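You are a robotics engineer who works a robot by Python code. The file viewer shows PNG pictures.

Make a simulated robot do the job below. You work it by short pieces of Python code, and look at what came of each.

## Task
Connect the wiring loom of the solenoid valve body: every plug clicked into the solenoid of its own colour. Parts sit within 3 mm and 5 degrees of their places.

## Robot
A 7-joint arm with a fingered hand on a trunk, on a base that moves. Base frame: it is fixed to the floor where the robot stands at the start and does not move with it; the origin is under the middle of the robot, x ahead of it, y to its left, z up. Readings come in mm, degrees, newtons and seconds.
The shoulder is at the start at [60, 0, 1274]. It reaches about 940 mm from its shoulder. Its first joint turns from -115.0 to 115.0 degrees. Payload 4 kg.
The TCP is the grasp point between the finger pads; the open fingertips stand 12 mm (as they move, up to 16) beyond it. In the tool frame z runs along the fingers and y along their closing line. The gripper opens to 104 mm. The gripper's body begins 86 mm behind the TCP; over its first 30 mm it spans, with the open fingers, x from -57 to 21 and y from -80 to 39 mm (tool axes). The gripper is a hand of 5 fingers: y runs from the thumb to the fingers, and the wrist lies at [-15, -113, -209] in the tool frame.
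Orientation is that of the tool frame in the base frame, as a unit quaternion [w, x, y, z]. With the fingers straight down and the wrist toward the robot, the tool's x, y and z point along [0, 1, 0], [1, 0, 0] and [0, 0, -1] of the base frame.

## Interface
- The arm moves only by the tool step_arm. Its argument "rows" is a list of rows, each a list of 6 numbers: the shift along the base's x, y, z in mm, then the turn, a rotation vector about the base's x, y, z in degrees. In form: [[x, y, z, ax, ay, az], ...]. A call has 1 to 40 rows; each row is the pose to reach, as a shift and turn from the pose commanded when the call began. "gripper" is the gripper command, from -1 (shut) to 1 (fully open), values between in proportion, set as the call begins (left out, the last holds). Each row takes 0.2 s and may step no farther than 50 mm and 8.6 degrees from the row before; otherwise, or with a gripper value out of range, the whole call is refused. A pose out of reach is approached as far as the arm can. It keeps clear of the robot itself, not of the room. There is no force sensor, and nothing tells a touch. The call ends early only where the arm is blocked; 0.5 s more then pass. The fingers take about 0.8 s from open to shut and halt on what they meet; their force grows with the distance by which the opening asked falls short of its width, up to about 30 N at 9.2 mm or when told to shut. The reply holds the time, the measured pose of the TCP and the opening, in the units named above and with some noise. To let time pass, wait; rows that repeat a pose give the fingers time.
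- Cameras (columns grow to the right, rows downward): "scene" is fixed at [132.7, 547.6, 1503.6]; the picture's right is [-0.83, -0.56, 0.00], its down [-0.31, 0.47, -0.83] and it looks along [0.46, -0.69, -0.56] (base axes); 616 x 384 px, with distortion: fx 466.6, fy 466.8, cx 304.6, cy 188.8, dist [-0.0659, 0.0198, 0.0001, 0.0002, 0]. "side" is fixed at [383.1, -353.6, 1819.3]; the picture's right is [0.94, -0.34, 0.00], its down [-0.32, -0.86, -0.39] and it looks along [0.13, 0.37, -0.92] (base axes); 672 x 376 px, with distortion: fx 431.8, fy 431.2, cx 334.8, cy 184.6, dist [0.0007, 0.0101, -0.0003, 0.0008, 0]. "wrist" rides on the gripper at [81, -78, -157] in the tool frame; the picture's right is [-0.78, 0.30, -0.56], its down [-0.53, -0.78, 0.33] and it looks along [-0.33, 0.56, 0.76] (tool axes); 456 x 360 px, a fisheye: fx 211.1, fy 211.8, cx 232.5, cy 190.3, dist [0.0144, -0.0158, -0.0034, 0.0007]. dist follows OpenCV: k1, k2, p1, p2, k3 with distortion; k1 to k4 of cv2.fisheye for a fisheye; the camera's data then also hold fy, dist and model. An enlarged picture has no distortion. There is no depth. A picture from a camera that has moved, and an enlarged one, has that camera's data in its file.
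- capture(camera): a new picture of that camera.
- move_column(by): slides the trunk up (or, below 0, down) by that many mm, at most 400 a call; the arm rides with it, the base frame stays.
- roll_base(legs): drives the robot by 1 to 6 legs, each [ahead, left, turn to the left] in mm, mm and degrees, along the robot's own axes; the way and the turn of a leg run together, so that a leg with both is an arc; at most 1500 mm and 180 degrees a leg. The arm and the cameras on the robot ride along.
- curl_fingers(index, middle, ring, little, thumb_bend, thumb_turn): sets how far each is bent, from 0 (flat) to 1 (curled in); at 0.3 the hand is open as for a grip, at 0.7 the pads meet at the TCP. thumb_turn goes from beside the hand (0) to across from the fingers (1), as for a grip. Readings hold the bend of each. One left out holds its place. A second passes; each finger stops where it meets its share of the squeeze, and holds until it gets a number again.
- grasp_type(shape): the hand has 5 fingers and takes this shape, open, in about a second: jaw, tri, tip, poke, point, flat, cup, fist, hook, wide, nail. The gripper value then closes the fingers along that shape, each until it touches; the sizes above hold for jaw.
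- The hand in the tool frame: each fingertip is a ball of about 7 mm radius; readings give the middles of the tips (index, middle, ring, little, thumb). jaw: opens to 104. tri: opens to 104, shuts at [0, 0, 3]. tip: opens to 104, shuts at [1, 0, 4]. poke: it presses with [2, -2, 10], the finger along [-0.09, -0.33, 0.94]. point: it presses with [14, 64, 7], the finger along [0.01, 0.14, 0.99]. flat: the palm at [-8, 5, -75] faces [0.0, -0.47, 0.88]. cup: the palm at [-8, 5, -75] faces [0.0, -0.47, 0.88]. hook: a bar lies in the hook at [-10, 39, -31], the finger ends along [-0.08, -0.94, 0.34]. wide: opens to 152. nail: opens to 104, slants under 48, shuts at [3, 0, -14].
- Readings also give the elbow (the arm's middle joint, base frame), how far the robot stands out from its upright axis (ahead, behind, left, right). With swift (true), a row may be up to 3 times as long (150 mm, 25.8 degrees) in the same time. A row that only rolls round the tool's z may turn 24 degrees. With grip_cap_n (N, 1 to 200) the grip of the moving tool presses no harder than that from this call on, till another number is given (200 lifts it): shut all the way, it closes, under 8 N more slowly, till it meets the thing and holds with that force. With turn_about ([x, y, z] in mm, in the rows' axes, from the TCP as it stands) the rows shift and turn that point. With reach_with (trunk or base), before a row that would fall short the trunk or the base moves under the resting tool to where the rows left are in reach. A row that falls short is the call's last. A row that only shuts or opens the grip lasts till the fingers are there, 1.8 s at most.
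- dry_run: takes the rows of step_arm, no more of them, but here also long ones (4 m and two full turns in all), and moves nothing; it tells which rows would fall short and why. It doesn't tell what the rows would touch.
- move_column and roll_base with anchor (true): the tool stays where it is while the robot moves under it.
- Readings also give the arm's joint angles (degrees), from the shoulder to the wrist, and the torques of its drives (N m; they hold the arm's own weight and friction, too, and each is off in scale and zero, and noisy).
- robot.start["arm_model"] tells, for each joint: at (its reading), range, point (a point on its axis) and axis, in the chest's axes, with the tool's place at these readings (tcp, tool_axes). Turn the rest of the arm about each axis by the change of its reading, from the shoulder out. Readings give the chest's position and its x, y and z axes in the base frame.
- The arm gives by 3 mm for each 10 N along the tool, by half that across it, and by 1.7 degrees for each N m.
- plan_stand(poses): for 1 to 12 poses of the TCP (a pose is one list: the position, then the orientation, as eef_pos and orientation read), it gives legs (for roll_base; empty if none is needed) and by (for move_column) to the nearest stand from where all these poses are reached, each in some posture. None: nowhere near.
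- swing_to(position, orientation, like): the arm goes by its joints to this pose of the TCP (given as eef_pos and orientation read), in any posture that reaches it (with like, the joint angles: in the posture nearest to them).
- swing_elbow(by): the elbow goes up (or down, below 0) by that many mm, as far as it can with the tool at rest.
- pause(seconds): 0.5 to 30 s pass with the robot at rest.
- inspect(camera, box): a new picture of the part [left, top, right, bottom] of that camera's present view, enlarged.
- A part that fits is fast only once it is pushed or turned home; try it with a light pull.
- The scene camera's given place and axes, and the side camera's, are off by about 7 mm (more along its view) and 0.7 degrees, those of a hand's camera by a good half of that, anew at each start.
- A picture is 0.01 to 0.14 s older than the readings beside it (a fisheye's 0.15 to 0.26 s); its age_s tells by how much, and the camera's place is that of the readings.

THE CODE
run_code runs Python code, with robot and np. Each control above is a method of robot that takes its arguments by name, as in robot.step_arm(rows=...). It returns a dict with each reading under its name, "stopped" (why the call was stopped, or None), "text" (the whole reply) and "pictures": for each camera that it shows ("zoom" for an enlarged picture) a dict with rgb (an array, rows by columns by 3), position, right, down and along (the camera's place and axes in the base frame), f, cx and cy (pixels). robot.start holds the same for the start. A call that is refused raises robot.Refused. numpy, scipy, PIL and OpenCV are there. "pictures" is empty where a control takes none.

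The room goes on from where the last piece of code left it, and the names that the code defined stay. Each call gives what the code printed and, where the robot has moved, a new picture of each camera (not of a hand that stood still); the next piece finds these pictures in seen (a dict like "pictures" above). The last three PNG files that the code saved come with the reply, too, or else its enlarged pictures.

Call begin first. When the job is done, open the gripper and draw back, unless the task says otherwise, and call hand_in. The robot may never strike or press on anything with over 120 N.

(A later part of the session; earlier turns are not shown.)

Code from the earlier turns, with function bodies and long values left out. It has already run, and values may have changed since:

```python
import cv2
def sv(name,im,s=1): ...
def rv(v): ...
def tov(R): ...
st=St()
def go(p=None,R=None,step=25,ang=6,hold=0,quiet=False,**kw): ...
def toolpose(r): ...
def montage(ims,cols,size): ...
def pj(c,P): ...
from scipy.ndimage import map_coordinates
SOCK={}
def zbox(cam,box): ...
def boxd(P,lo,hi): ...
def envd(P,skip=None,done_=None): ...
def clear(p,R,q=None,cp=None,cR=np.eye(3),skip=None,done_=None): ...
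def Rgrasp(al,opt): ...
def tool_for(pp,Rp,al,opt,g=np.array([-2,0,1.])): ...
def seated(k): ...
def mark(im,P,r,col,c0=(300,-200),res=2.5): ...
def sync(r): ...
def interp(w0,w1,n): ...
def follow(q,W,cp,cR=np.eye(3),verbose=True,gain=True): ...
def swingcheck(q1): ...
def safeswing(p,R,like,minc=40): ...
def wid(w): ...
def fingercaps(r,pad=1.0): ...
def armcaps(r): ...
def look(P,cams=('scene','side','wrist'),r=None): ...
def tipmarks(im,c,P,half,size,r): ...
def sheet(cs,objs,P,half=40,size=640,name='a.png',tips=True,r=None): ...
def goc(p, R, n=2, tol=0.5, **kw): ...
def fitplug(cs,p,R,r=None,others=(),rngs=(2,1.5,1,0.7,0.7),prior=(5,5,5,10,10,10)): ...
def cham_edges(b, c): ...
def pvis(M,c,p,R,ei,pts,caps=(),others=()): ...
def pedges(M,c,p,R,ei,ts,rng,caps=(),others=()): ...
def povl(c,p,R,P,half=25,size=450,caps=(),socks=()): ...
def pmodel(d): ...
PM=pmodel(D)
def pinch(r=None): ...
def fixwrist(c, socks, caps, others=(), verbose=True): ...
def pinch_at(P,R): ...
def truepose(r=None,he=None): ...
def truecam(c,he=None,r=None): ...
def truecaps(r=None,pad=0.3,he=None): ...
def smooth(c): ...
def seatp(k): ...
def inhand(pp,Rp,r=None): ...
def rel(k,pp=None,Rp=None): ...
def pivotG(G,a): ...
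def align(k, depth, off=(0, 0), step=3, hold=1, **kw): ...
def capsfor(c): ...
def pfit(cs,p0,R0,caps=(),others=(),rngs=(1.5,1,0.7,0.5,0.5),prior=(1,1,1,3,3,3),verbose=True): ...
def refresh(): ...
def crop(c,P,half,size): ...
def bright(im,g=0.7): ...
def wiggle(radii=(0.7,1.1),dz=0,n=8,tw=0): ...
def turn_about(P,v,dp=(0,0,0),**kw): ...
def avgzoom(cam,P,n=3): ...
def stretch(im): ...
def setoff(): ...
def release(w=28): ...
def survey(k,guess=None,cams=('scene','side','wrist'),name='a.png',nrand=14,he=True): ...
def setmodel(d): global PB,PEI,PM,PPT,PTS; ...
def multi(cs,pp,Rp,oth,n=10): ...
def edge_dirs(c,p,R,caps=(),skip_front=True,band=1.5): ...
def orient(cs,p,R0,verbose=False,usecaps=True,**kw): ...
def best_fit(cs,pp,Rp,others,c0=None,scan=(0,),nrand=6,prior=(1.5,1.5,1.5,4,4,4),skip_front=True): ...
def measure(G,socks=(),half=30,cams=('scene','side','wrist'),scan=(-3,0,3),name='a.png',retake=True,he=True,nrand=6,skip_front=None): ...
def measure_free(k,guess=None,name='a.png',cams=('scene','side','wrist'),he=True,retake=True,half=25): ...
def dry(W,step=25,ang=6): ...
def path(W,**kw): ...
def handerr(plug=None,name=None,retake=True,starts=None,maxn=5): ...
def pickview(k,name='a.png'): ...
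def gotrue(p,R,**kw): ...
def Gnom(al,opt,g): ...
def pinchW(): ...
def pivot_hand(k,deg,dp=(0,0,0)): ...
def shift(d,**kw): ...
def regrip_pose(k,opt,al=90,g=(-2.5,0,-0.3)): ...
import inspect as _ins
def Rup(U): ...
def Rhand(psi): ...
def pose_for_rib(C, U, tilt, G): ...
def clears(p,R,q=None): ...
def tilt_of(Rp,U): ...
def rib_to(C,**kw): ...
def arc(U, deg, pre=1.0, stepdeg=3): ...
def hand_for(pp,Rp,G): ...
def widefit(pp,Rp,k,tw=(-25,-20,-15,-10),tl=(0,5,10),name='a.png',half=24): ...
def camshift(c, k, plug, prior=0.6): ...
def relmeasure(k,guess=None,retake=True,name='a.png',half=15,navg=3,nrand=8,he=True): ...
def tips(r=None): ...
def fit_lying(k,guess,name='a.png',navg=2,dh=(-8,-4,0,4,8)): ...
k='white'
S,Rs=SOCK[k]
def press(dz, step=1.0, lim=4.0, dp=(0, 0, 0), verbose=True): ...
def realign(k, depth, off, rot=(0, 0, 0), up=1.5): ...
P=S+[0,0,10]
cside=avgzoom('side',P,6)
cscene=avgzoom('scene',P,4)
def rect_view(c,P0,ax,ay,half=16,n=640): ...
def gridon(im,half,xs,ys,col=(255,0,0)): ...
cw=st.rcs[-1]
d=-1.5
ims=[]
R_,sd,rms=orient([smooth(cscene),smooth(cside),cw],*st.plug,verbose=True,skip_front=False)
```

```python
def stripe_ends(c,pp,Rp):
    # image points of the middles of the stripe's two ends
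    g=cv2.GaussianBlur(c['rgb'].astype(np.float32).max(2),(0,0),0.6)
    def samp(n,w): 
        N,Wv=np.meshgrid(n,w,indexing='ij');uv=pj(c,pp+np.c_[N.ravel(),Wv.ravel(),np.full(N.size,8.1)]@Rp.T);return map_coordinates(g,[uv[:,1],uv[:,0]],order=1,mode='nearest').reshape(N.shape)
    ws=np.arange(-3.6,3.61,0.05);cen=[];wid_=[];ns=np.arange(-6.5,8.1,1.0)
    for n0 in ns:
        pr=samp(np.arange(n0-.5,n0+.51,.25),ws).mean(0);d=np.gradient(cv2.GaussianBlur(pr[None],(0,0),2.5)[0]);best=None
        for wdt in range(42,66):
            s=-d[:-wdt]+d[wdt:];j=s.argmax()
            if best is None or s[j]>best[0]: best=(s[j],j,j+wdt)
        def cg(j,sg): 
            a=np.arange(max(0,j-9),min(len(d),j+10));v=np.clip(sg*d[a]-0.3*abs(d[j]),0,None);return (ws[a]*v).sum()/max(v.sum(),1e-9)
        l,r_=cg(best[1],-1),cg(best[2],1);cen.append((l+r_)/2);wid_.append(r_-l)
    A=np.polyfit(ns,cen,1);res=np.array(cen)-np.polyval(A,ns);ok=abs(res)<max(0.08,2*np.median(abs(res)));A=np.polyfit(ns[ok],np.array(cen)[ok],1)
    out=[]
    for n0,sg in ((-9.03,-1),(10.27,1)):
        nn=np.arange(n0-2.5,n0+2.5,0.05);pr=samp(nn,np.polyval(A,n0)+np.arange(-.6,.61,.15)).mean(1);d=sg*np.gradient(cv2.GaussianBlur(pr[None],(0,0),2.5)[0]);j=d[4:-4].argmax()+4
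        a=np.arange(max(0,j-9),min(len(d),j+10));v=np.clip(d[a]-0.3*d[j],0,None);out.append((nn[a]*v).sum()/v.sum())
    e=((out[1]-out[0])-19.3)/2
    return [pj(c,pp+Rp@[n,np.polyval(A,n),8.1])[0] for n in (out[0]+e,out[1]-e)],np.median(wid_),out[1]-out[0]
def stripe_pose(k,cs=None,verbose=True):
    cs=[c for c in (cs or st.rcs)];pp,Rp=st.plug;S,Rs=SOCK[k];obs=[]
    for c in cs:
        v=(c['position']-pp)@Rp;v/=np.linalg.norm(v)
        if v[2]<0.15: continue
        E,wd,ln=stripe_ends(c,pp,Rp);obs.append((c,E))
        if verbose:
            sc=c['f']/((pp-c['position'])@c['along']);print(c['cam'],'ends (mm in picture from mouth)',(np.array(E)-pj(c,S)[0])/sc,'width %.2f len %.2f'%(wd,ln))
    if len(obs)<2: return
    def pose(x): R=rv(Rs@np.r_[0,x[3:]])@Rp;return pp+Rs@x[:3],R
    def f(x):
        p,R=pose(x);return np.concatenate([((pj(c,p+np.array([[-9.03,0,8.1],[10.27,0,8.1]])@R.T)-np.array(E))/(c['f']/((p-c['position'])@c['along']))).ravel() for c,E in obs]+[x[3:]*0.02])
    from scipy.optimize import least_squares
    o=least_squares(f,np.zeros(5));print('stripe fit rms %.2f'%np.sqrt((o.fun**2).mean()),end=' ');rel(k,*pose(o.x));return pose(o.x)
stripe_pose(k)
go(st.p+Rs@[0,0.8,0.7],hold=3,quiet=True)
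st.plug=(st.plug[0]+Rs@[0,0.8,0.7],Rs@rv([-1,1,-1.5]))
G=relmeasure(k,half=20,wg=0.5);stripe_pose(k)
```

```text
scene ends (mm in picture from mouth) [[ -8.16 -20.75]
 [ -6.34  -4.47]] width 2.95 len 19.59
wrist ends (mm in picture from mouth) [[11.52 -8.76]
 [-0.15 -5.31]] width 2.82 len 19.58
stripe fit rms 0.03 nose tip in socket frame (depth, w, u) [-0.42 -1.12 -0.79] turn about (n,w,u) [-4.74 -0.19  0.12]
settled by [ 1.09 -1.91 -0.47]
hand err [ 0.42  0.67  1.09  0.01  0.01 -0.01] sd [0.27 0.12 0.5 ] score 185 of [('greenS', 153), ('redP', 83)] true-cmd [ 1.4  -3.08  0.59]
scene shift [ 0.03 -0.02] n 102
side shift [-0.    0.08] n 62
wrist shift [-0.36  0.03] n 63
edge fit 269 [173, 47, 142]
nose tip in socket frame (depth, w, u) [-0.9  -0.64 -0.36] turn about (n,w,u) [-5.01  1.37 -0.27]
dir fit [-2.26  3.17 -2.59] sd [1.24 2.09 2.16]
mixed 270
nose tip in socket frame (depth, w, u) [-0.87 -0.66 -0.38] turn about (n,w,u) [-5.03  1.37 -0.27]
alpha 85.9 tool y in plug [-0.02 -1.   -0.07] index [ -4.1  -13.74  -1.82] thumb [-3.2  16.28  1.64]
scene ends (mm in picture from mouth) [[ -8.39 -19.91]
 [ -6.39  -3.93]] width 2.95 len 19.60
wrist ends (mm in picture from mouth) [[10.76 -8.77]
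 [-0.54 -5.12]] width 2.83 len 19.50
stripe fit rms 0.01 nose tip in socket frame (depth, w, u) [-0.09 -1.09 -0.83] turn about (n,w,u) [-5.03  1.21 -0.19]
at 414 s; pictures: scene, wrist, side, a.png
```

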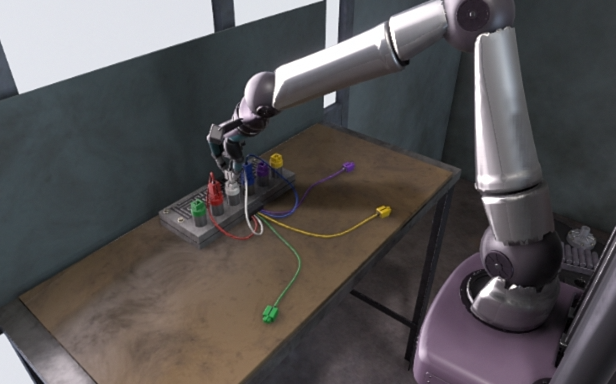

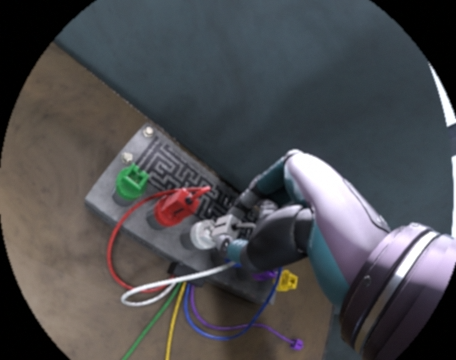

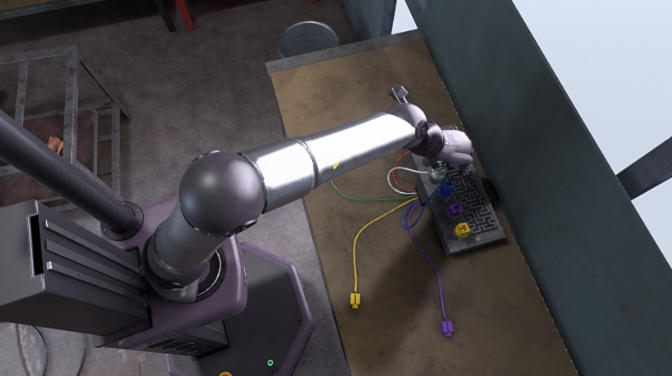

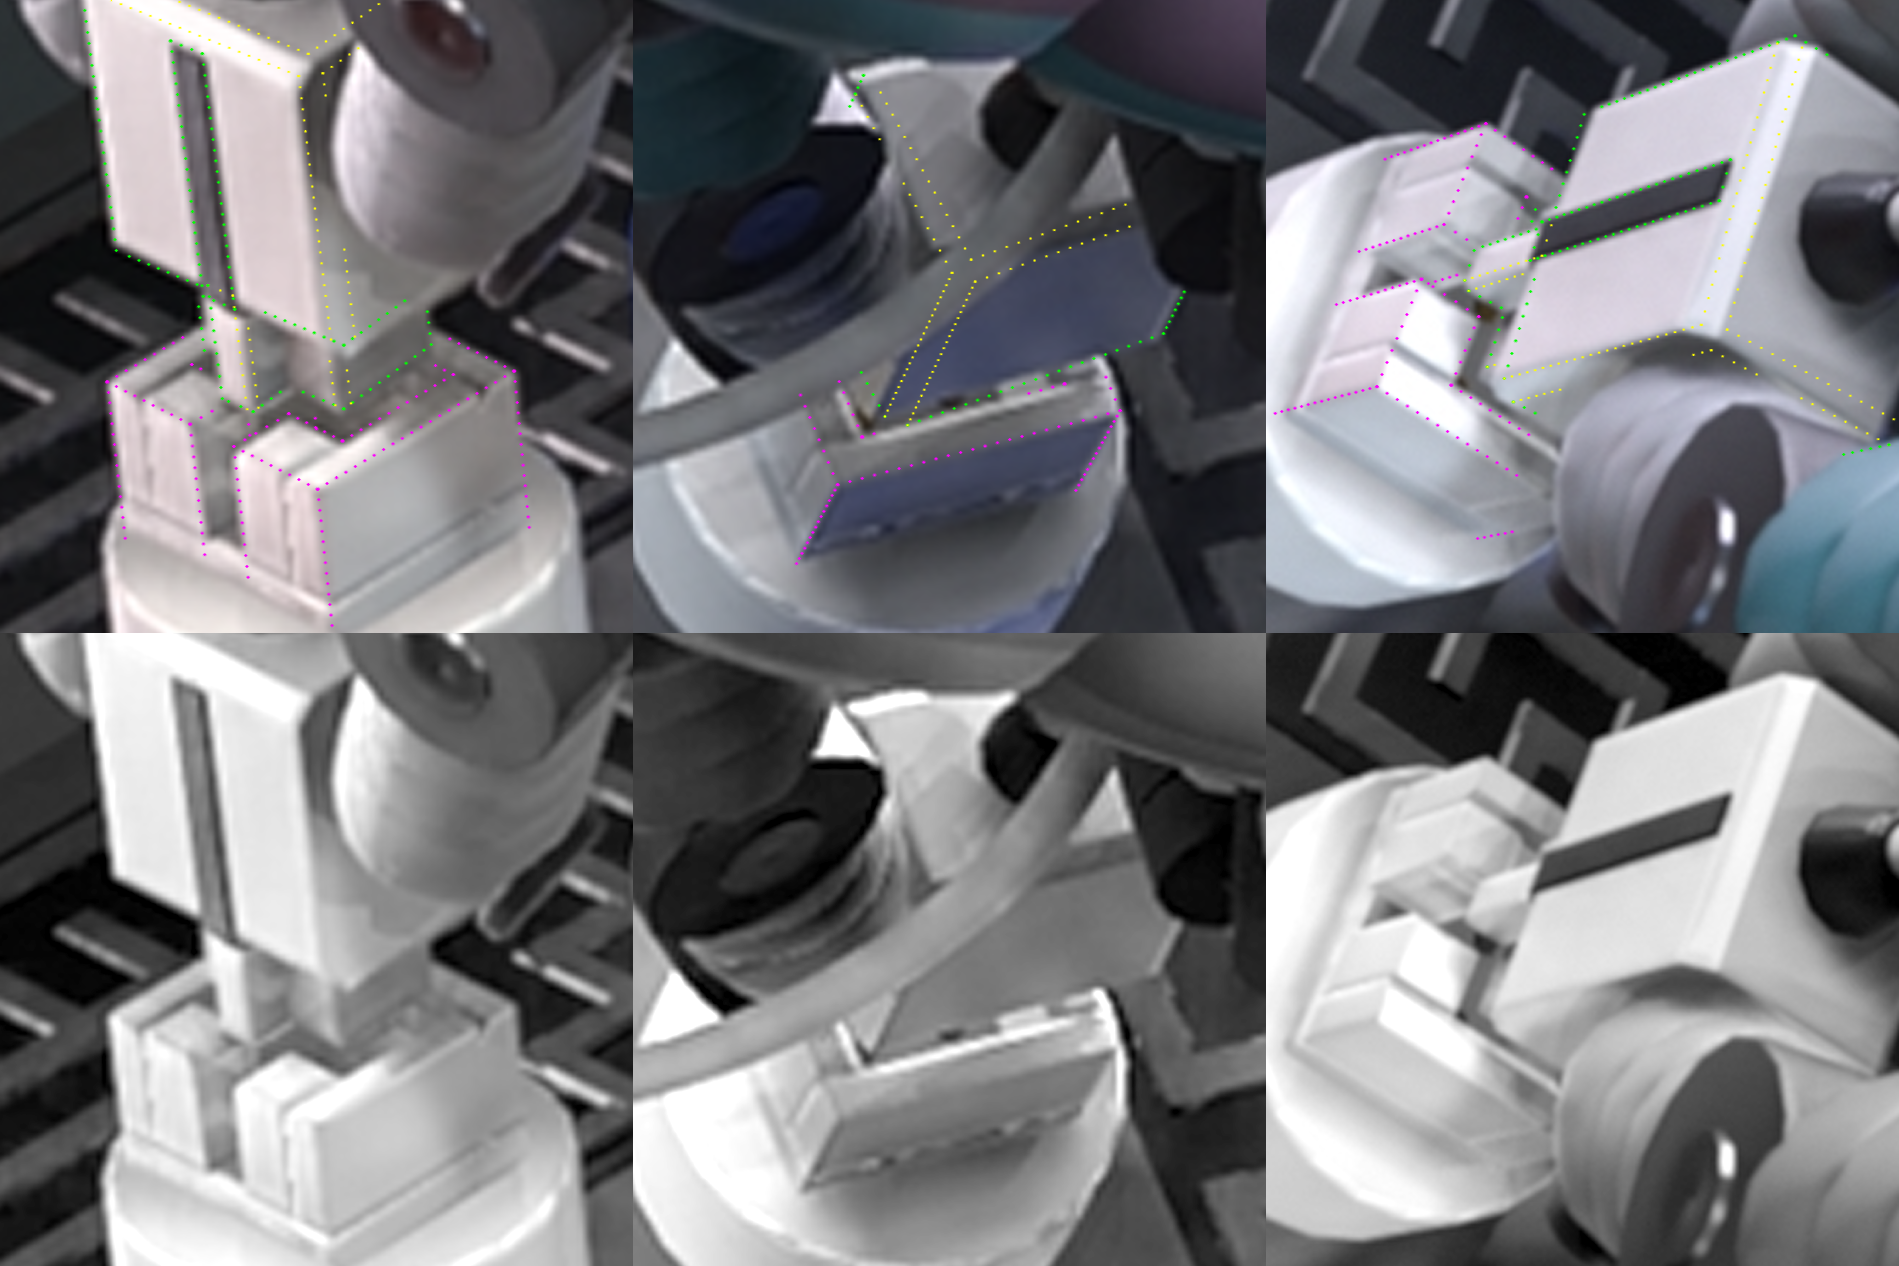

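```python
setoff()
turn_about(st.plug[0],[0,0,-1.0],dp=Rs@[0,-0.2,-0.6],hold=1)
z_a=st.p[2]
ok=press(5.0,1.0)
st.off=st.off+[0,0,3.0]
G=relmeasure(k,guess=(S+Rs@[0.9-18.8,-0.2,0],Rs@rv([-2,1,-1])),half=20,wg=0.5);stripe_pose(k)
```

```text
offset true - commanded [ 1.4  -3.08  0.59]
t 414.6 pos [738.8, -42.5, 977.2] dp [-0.25 -1.64  0.17] dR [-0.22 -0.11  0.19] w 14.0 q [19.8, 27.4, 32.8, 94.1, -50.3, 32.5, 44.1] stop None
976.0 z lag 1.0 scissor 0.0 [ 0.  14.4  3.6] [  1.3 -15.8   3.7] 14.0
975.0 z lag 0.3 scissor 2.3 [ 1.4 13.9  4.3] [  0.4 -14.5   2.9] 13.7
974.0 z lag 1.7 scissor 1.3 [ 0.4 12.3  4.1] [  0.4 -14.5   2.9] 14.0
973.0 z lag 2.5 scissor 1.3 [ 0.4 12.3  4.1] [  0.4 -14.5   2.9] 14.1
972.0 z lag 1.9 scissor 1.3 [ 0.4 12.3  4.1] [  0.4 -14.5   2.9] 14.3
settled by [-0.46 -1.17  0.95]
hand err [ 0.82 -0.46  0.24 -0.02  0.02  0.02] sd [0.27 0.11 0.5 ] score 181 of [('greenS', 151), ('redP', 84)] true-cmd [ 1.3  -2.47  3.06]
scene shift [-0.02 -0.04] n 105
side shift [ 0.04 -0.  ] n 38
wrist shift [-0.25 -0.12] n 57
edge fit 251 [158, 46, 129]
nose tip in socket frame (depth, w, u) [ 0.74 -1.26 -0.92] turn about (n,w,u) [-4.04  5.92 -2.61]
dir fit [-1.25  3.5  -0.6 ] sd [1.3  2.23 2.49]
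mixed 256
nose tip in socket frame (depth, w, u) [ 0.73 -1.3  -0.94] turn about (n,w,u) [-4.05  5.95 -2.61]
alpha 90.6 tool y in plug [ 0.02 -1.   -0.07] index [ -2.06 -11.94  -2.41] thumb [-3.77 14.76 -0.48]
scene ends (mm in picture from mouth) [[ -9.16 -17.82]
 [ -6.67  -2.92]] width 2.97 len 20.75
wrist ends (mm in picture from mouth) [[ 8.63 -8.93]
 [-1.25 -5.14]] width 2.85 len 21.21
stripe fit rms 0.04 nose tip in socket frame (depth, w, u) [ 0.53 -1.66 -1.35] turn about (n,w,u) [-4.06  5.77 -2.42]
at 418 s; pictures: scene, wrist, side, a.png
```

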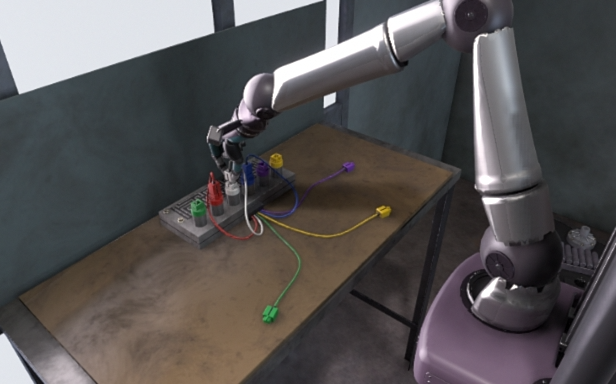

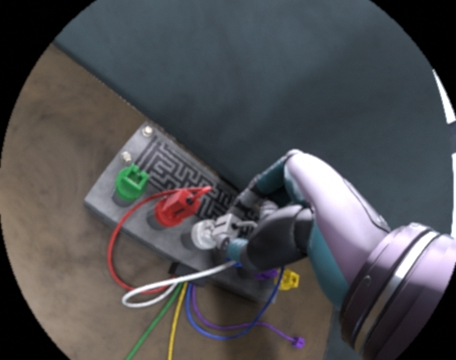

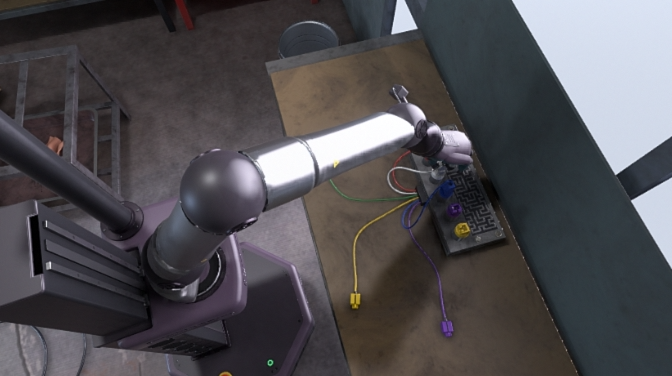

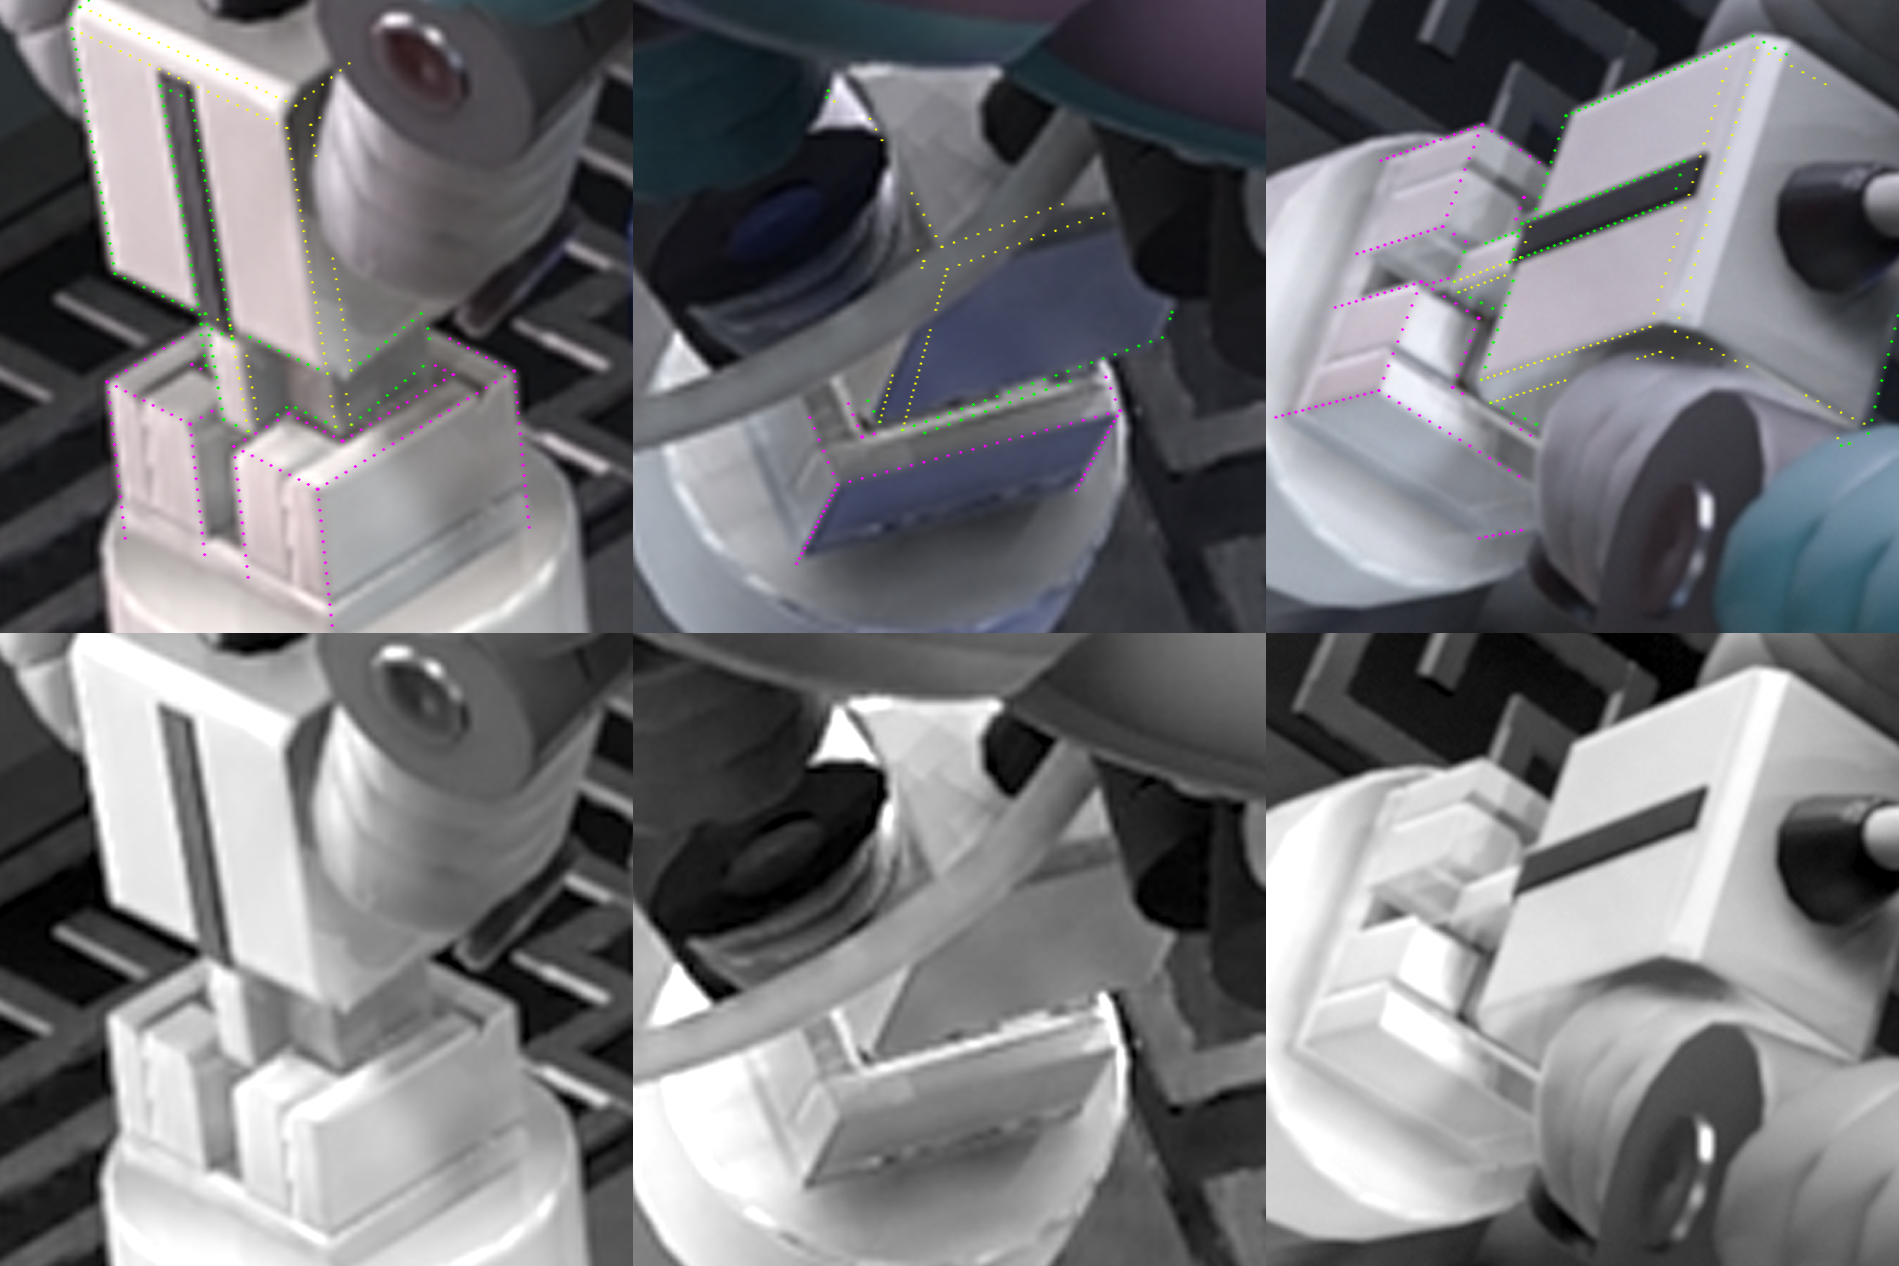

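```python
src=_ins.getsource(stripe_ends).replace("e=((out[1]-out[0])-19.3)/2","e=0.125")
exec(src)
def stripe_pose(k,cs=None,verbose=True,twist=None):
    from scipy.optimize import least_squares
    cs=[c for c in (cs or st.rcs)];pp,Rp=st.plug;S,Rs=SOCK[k]
    if twist is not None: t=tov(Rs.T@Rp);Rp=Rs@rv([twist,t[1],t[2]])
    for it in range(2):
        obs=[]
        for c in cs:
            v=(c['position']-pp)@Rp;v/=np.linalg.norm(v)
            if v[2]<0.15: continue
            E,wd,ln=stripe_ends(c,pp,Rp);obs.append((c,E))
            if verbose and it: 
                sc=c['f']/((pp-c['position'])@c['along']);print(c['cam'],'ends',((np.array(E)-pj(c,S)[0])/sc).round(2).tolist(),'width %.2f len %.2f'%(wd,ln))
        if len(obs)<2: return None
        def pose(x): return pp+Rs@x[:3],rv(Rs@np.r_[0,x[3:]])@Rp
        def f(x):
            p,R=pose(x);return np.concatenate([((pj(c,p+np.array([[-9.03,0,8.1],[10.27,0,8.1]])@R.T)-np.array(E))/(c['f']/((p-c['position'])@c['along']))).ravel() for c,E in obs]+[x[3:]*0.005])
        o=least_squares(f,np.zeros(5));pp,Rp=pose(o.x)
    print('stripe fit rms %.2f'%np.sqrt((o.fun**2).mean()),end=' ');rel(k,pp,Rp);return pp,Rp
sp=stripe_pose(k,twist=-1.2)
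for i in range(4):
    r=go(st.p+Rs@[0,0,-0.55],hold=1,quiet=True);print(r['eef_pos'][2]-st.p[2],r['fingertips'][0],r['fingertips'][4])
G=relmeasure(k,guess=(S+Rs@[1.2-18.8,-0.2,-0.2],Rs@rv([-1,-1,0])),half=20,wg=0.8);sp=stripe_pose(k,twist=-1)
```

```text
scene ends [[-9.24, -18.29], [-6.59, -2.47]] width 3.13 len 19.66
wrist ends [[9.39, -9.23], [-1.63, -5.01]] width 3.00 len 19.87
stripe fit rms 0.04 nose tip in socket frame (depth, w, u) [ 1.3  -0.53 -0.77] turn about (n,w,u) [-1.3   2.79  0.76]
1.5661656608153862 [0.4, 12.3, 4.1] [0.4, -14.5, 2.9]
1.5661656608153862 [0.4, 12.3, 4.1] [0.4, -14.5, 2.9]
0.9661656608153635 [0.4, 12.3, 4.1] [0.4, -14.5, 2.9]
0.8661656608153407 [0.4, 12.3, 4.1] [0.4, -14.5, 2.9]
settled by [0.29 1.29 1.28]
hand err [ 0.79 -1.81  0.   -0.03  0.02  0.02] sd [0.27 0.11 0.5 ] score 180 of [('greenS', 148), ('redP', 81)] true-cmd [ 1.49 -1.67  2.15]
scene shift [ 0.02 -0.04] n 101
side shift [ 0.06 -0.04] n 43
wrist shift [-0.12  0.  ] n 54
edge fit 248 [169, 36, 139]
nose tip in socket frame (depth, w, u) [ 1.13 -0.56 -0.17] turn about (n,w,u) [-4.33 -0.47 -0.02]
dir fit [-0.46 -1.27  1.07] sd [0.39 0.82 0.66]
mixed 222
nose tip in socket frame (depth, w, u) [ 1.63 -0.15 -0.36] turn about (n,w,u) [-1.23 -1.13  0.81]
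alpha 83.5 tool y in plug [-0.04 -1.   -0.02] index [ -2.87 -11.98  -1.16] thumb [-2.87 14.84 -0.5 ]
scene ends [[-7.93, -18.93], [-6.15, -2.58]] width 3.20 len 19.61
wrist ends [[10.49, -8.49], [-1.29, -4.8]] width 2.99 len 19.49
stripe fit rms 0.02 nose tip in socket frame (depth, w, u) [ 1.94 -0.57 -0.93] turn about (n,w,u) [-1.   -0.35  0.48]
at 420 s; pictures: scene, wrist, side, a.png
```

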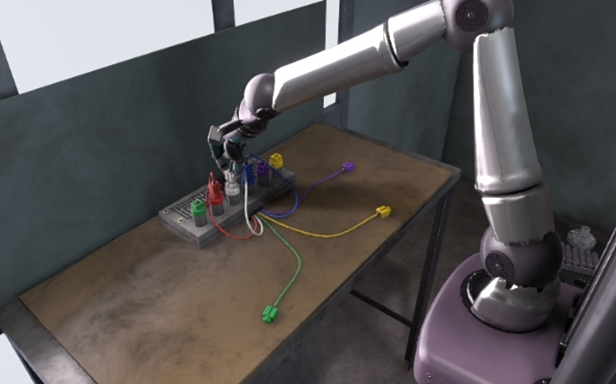

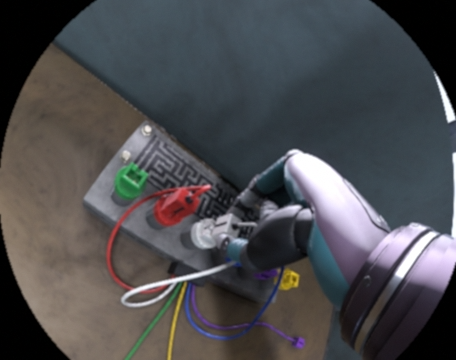

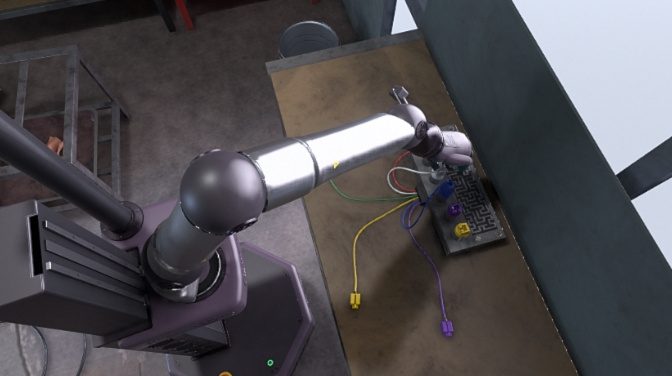

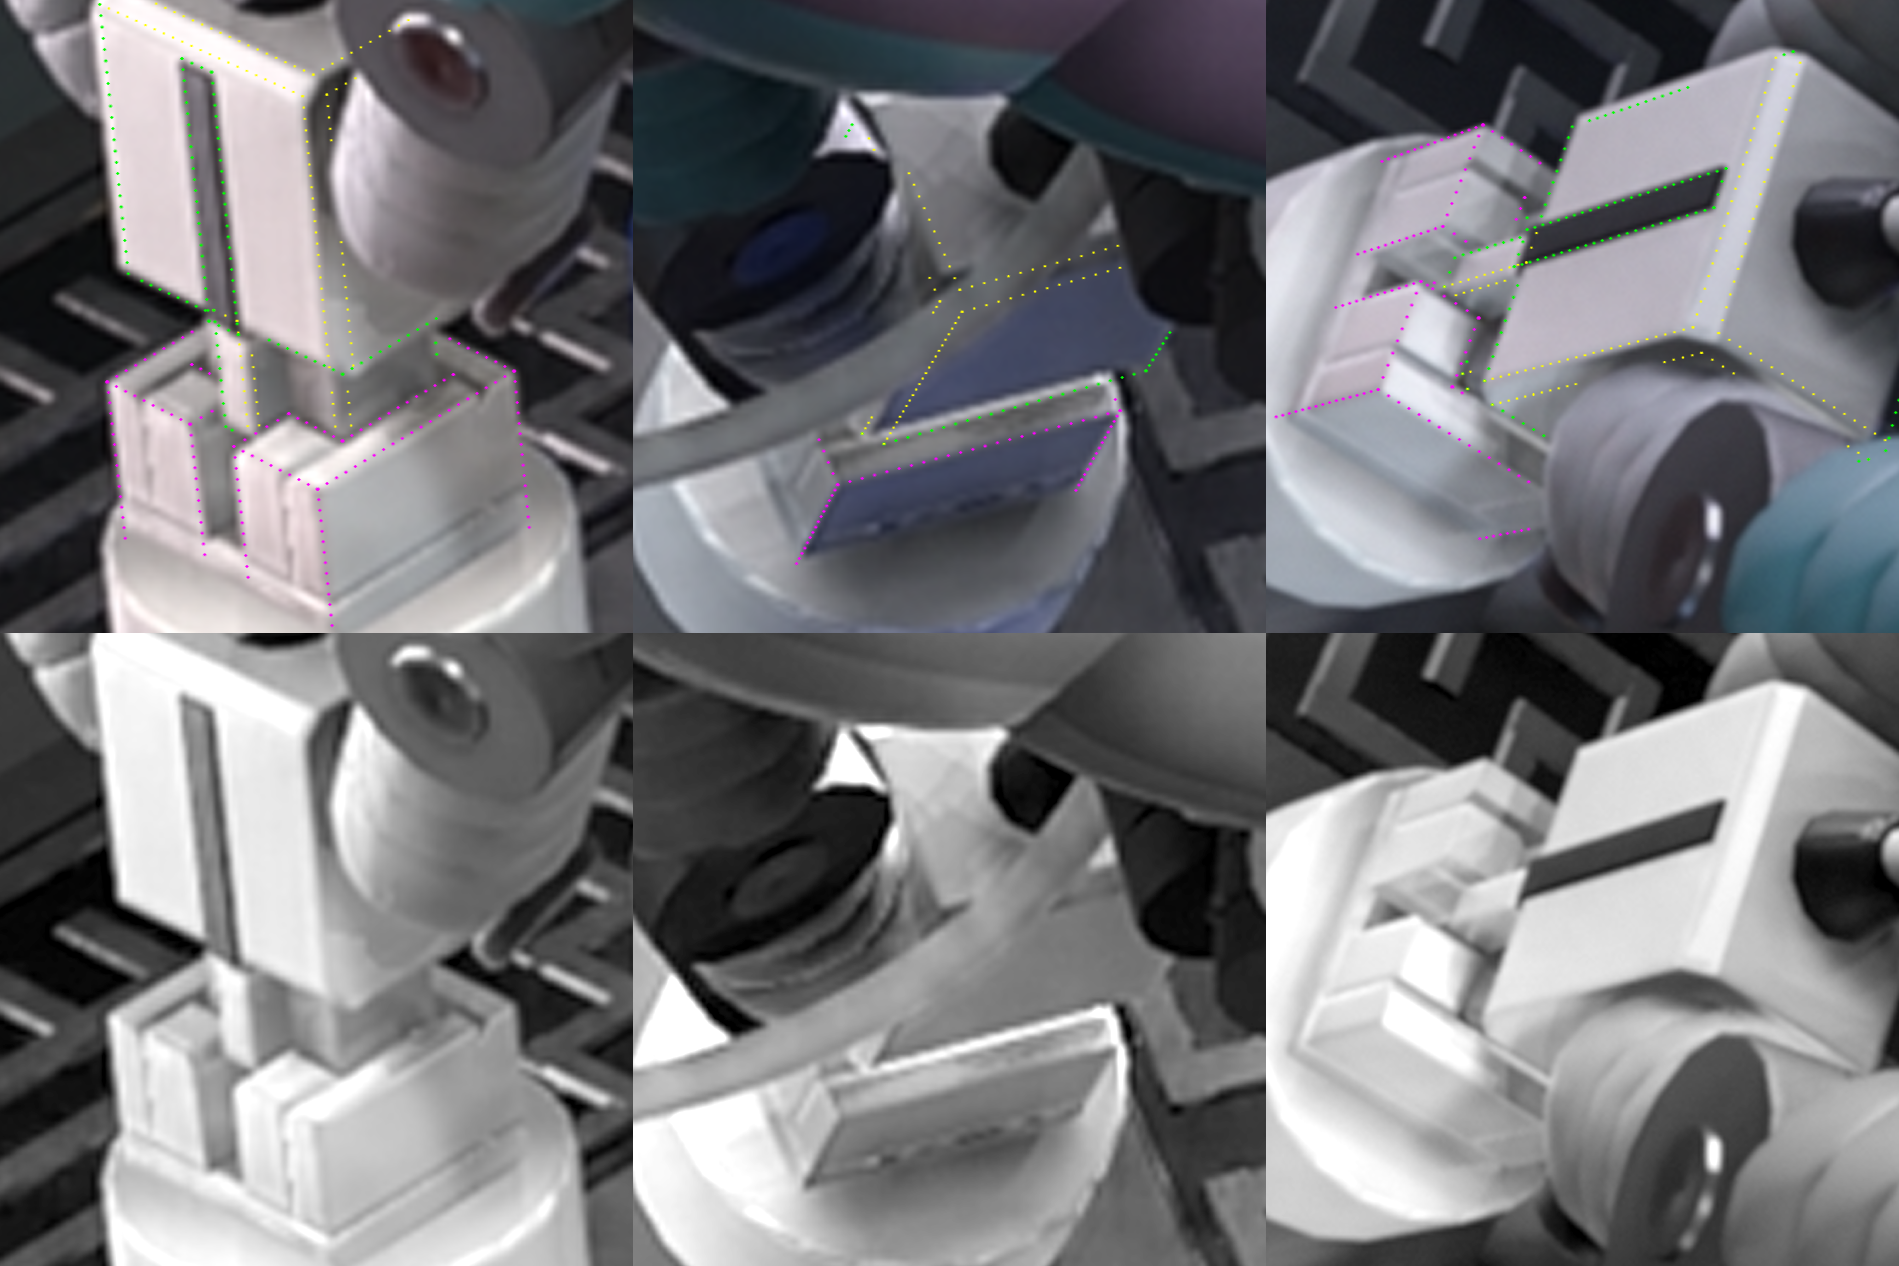

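```python
go(gripper=-1,grip_cap_n=13,hold=2,quiet=True);tips()
ok=press(5.0,1.0,dp=Rs@[0,0,-0.2])
lag=st.last['eef_pos'][2]-st.p[2]
st.off=np.array([1.4,-2.0,lag+0.8]);st.he=np.r_[st.p+st.off-toolpose(st.last)[0],0,0,0]
p,R=truepose();pp=p+R@G[0];print('guess depth',S[2]-pp[2]+18.8)
G=relmeasure(k,guess=(np.r_[S[:2],pp[2]+0.5],Rs@rv([-1,0,0])),half=22,wg=0.8);sp=stripe_pose(k,twist=-1)
```

```text
420.6 [739.7, -43.5, 972.7] idx [0.1, 14.8, 3.8] th [2.9, -15.4, 2.8] w 12.6 bend [0.64, 1.0, 1.0, 1.0, 0.65, 1.0]
971.0 z lag 1.6 scissor 0.0 [ 0.1 14.8  3.8] [  2.9 -15.4   2.8] 12.5
970.0 z lag 2.3 scissor 0.9 [ 0.1 14.8  3.8] [  2.  -13.8   2.8] 12.5
969.0 z lag 4.1 scissor 0.9 [ 0.1 14.8  3.8] [  2.  -13.8   2.8] 12.5
968.0 z lag 4.8 scissor 0.9 [ 0.1 14.8  3.8] [  2.  -13.8   2.8] 12.5
967.0 z lag 4.0 scissor 0.9 [ 0.1 14.8  3.8] [  2.  -13.8   2.8] 12.5
guess depth 4.024157655057184
settled by [ 1.01 -0.33  1.35]
hand err [ 0.41 -0.86  0.43 -0.    0.01 -0.01] sd [0.27 0.11 0.5 ] score 184 of [('greenS', 150), ('redP', 83)] true-cmd [ 0.94 -1.83  5.74]
scene shift [ 0.02 -0.12] n 97
side shift [ 0.08 -0.09] n 38
wrist shift [-0.08 -0.06] n 46
edge fit 235 [154, 27, 131]
nose tip in socket frame (depth, w, u) [ 2.3  -0.8  -0.87] turn about (n,w,u) [-1.9   1.09 -1.9 ]
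dir fit [ 0.92 -0.13 -1.18] sd [1.83 2.51 2.75]
mixed 236
nose tip in socket frame (depth, w, u) [ 2.3  -0.82 -0.88] turn about (n,w,u) [-1.91  1.1  -1.92]
alpha 85.8 tool y in plug [ 0.   -1.   -0.03] index [ -1.86 -14.24  -2.36] thumb [-2.76 14.27  0.58]
scene ends [[-7.59, -18.68], [-6.06, -1.99]] width 3.11 len 19.67
wrist ends [[10.92, -8.4], [-1.55, -4.75]] width 2.89 len 19.76
stripe fit rms 0.04 nose tip in socket frame (depth, w, u) [ 3.15 -0.66 -0.87] turn about (n,w,u) [-0.97 -2.37  1.34]
at 423 s; pictures: scene, wrist, side, a.png
```

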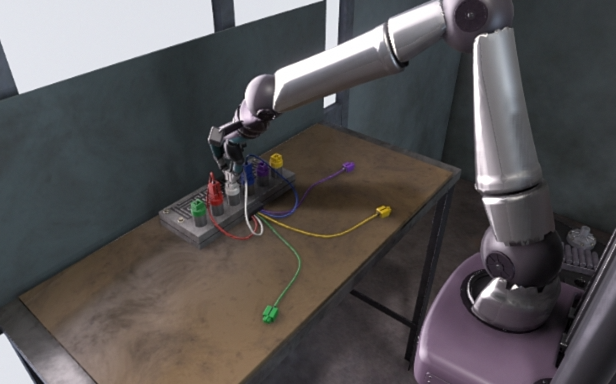

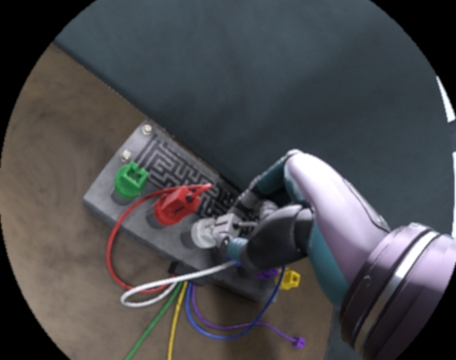

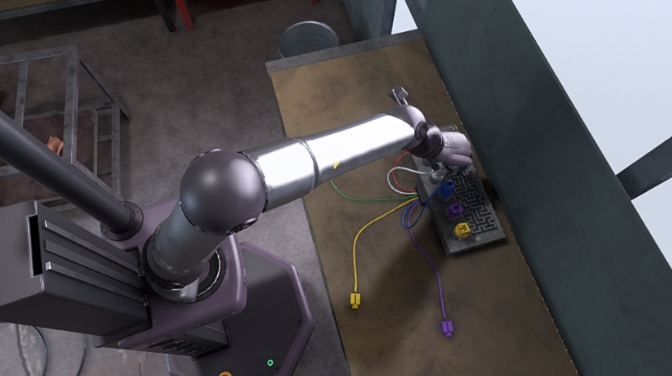

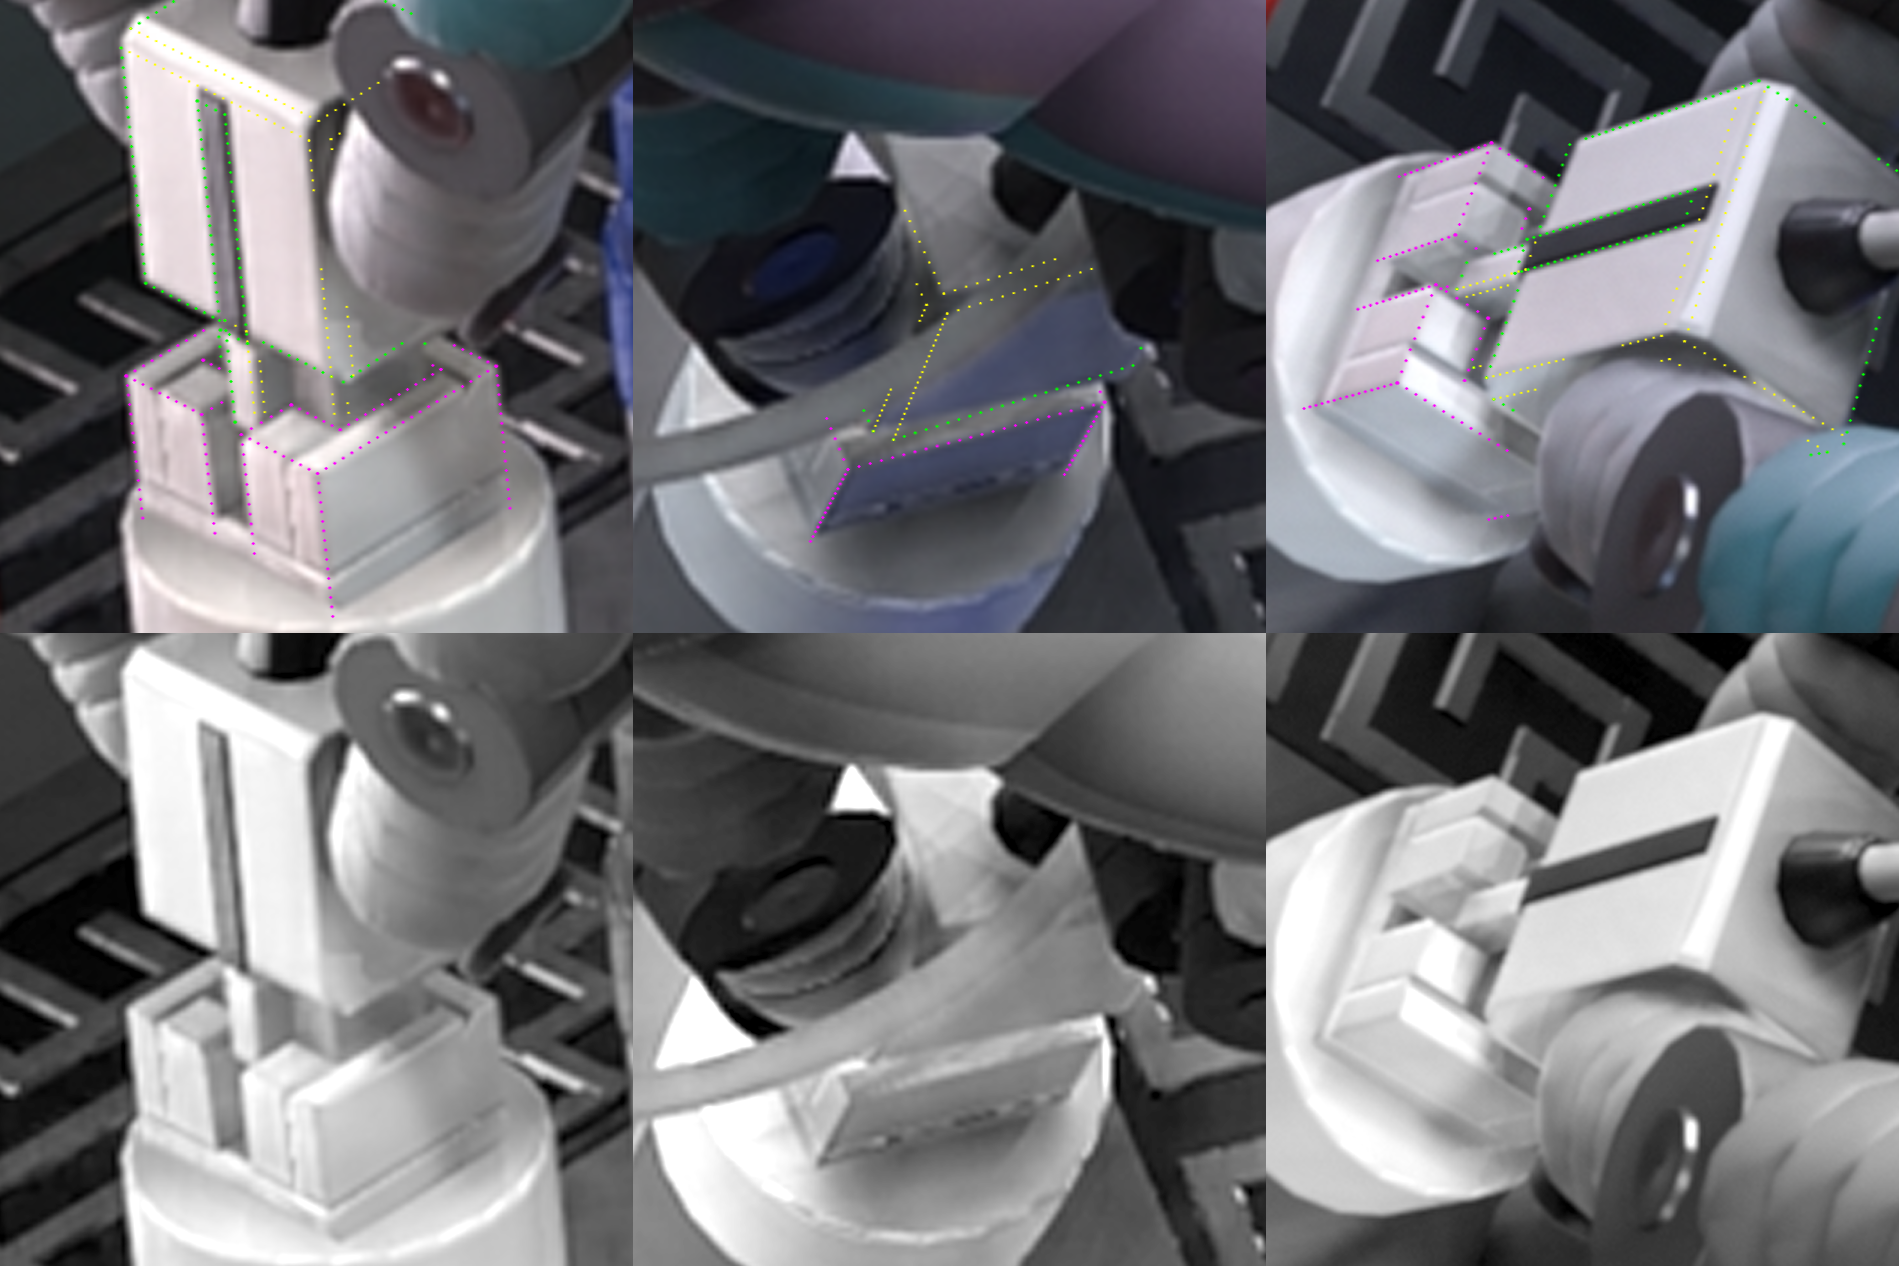

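```python
def lagz(): return st.last['eef_pos'][2]-st.p[2]
go(st.p+Rs@[0,0.4,0.7],hold=1,quiet=True);print(lagz())
for i in range(3):
    wiggle((0.7,),dz=-1.5,tw=0.7);tips()
    F=st.last['fingertips']
    if abs(F[0][0]-F[4][0]+2)>4: break
st.off=np.array([1.0,-2.2,lagz()+1.0]);st.he=np.r_[st.p+st.off-toolpose(st.last)[0],0,0,0]
p,R=truepose();pp=p+R@G[0];print('guess depth',S[2]-pp[2]+18.8)
G=relmeasure(k,guess=(np.r_[S[:2],pp[2]+0.5],Rs@rv([-1,0,0])),half=22,wg=0.8);sp=stripe_pose(k,twist=-1)
```

```text
3.566165660815386
t 426.0 pos [738.6, -45.0, 971.1] dp [ 0.07 -2.47  5.57] dR [-0.14 -0.21 -0.21] w 12.6 q [18.9, 27.8, 31.4, 94.6, -51.2, 31.3, 45.5] stop None
426.0 [738.6, -45.0, 971.1] idx [0.1, 14.8, 3.8] th [0.9, -14.3, 2.8] w 12.6 bend [0.64, 1.0, 1.0, 1.0, 0.65, 1.0]
t 428.3 pos [738.9, -44.3, 966.9] dp [ 0.37 -1.77  2.87] dR [-0.22 -0.12 -0.06] w 12.7 q [18.6, 27.9, 31.0, 94.8, -51.4, 31.0, 45.6] stop None
428.3 [738.9, -44.3, 966.9] idx [0.1, 14.8, 3.8] th [0.9, -14.3, 2.8] w 12.7 bend [0.64, 1.0, 1.0, 1.0, 0.65, 1.0]
t 430.6 pos [740.1, -43.9, 967.3] dp [ 1.57 -1.37  4.77] dR [-0.05  0.04  0.02] w 12.8 q [18.6, 28.0, 31.0, 94.7, -51.1, 31.1, 45.3] stop None
430.6 [740.1, -43.9, 967.3] idx [0.0, 12.6, 4.3] th [1.4, -14.9, 1.9] w 12.8 bend [0.64, 1.0, 1.0, 1.0, 0.65, 1.0]
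guess depth 6.791697494764936
settled by [-0.56  1.07 -0.17]
hand err [ 0.23 -2.03  1.12 -0.    0.01 -0.01] sd [0.26 0.1  0.48] score 187 of [('greenS', 148), ('redP', 86)] true-cmd [ 1.24 -2.34  5.71]
scene shift [ 0.08 -0.06] n 70
side shift [ 0.16 -0.18] n 22
wrist shift [-0.42 -0.01] n 41
edge fit 221 [147, 19, 127]
nose tip in socket frame (depth, w, u) [ 6.66 -0.63 -0.66] turn about (n,w,u) [-2.    0.21 -1.83]
dir fit [ 0.58 -1.61 -0.85] sd [1.85 2.26 2.35]
mixed 223
nose tip in socket frame (depth, w, u) [ 6.59 -0.53 -0.55] turn about (n,w,u) [-2.02  0.22 -1.86]
alpha 84.9 tool y in plug [ 0.   -1.   -0.04] index [ -1.13 -12.22  -2.28] thumb [-3.48 15.19  0.37]
scene ends [[-6.82, -14.88], [-5.55, 1.67]] width 3.09 len 19.47
wrist ends [[8.31, -7.33], [-4.22, -3.94]] width 2.92 len 19.61
stripe fit rms 0.02 nose tip in socket frame (depth, w, u) [ 7.45 -0.46 -0.66] turn about (n,w,u) [-0.96 -2.6   0.64]
at 431 s; pictures: scene, wrist, side, a.png
```

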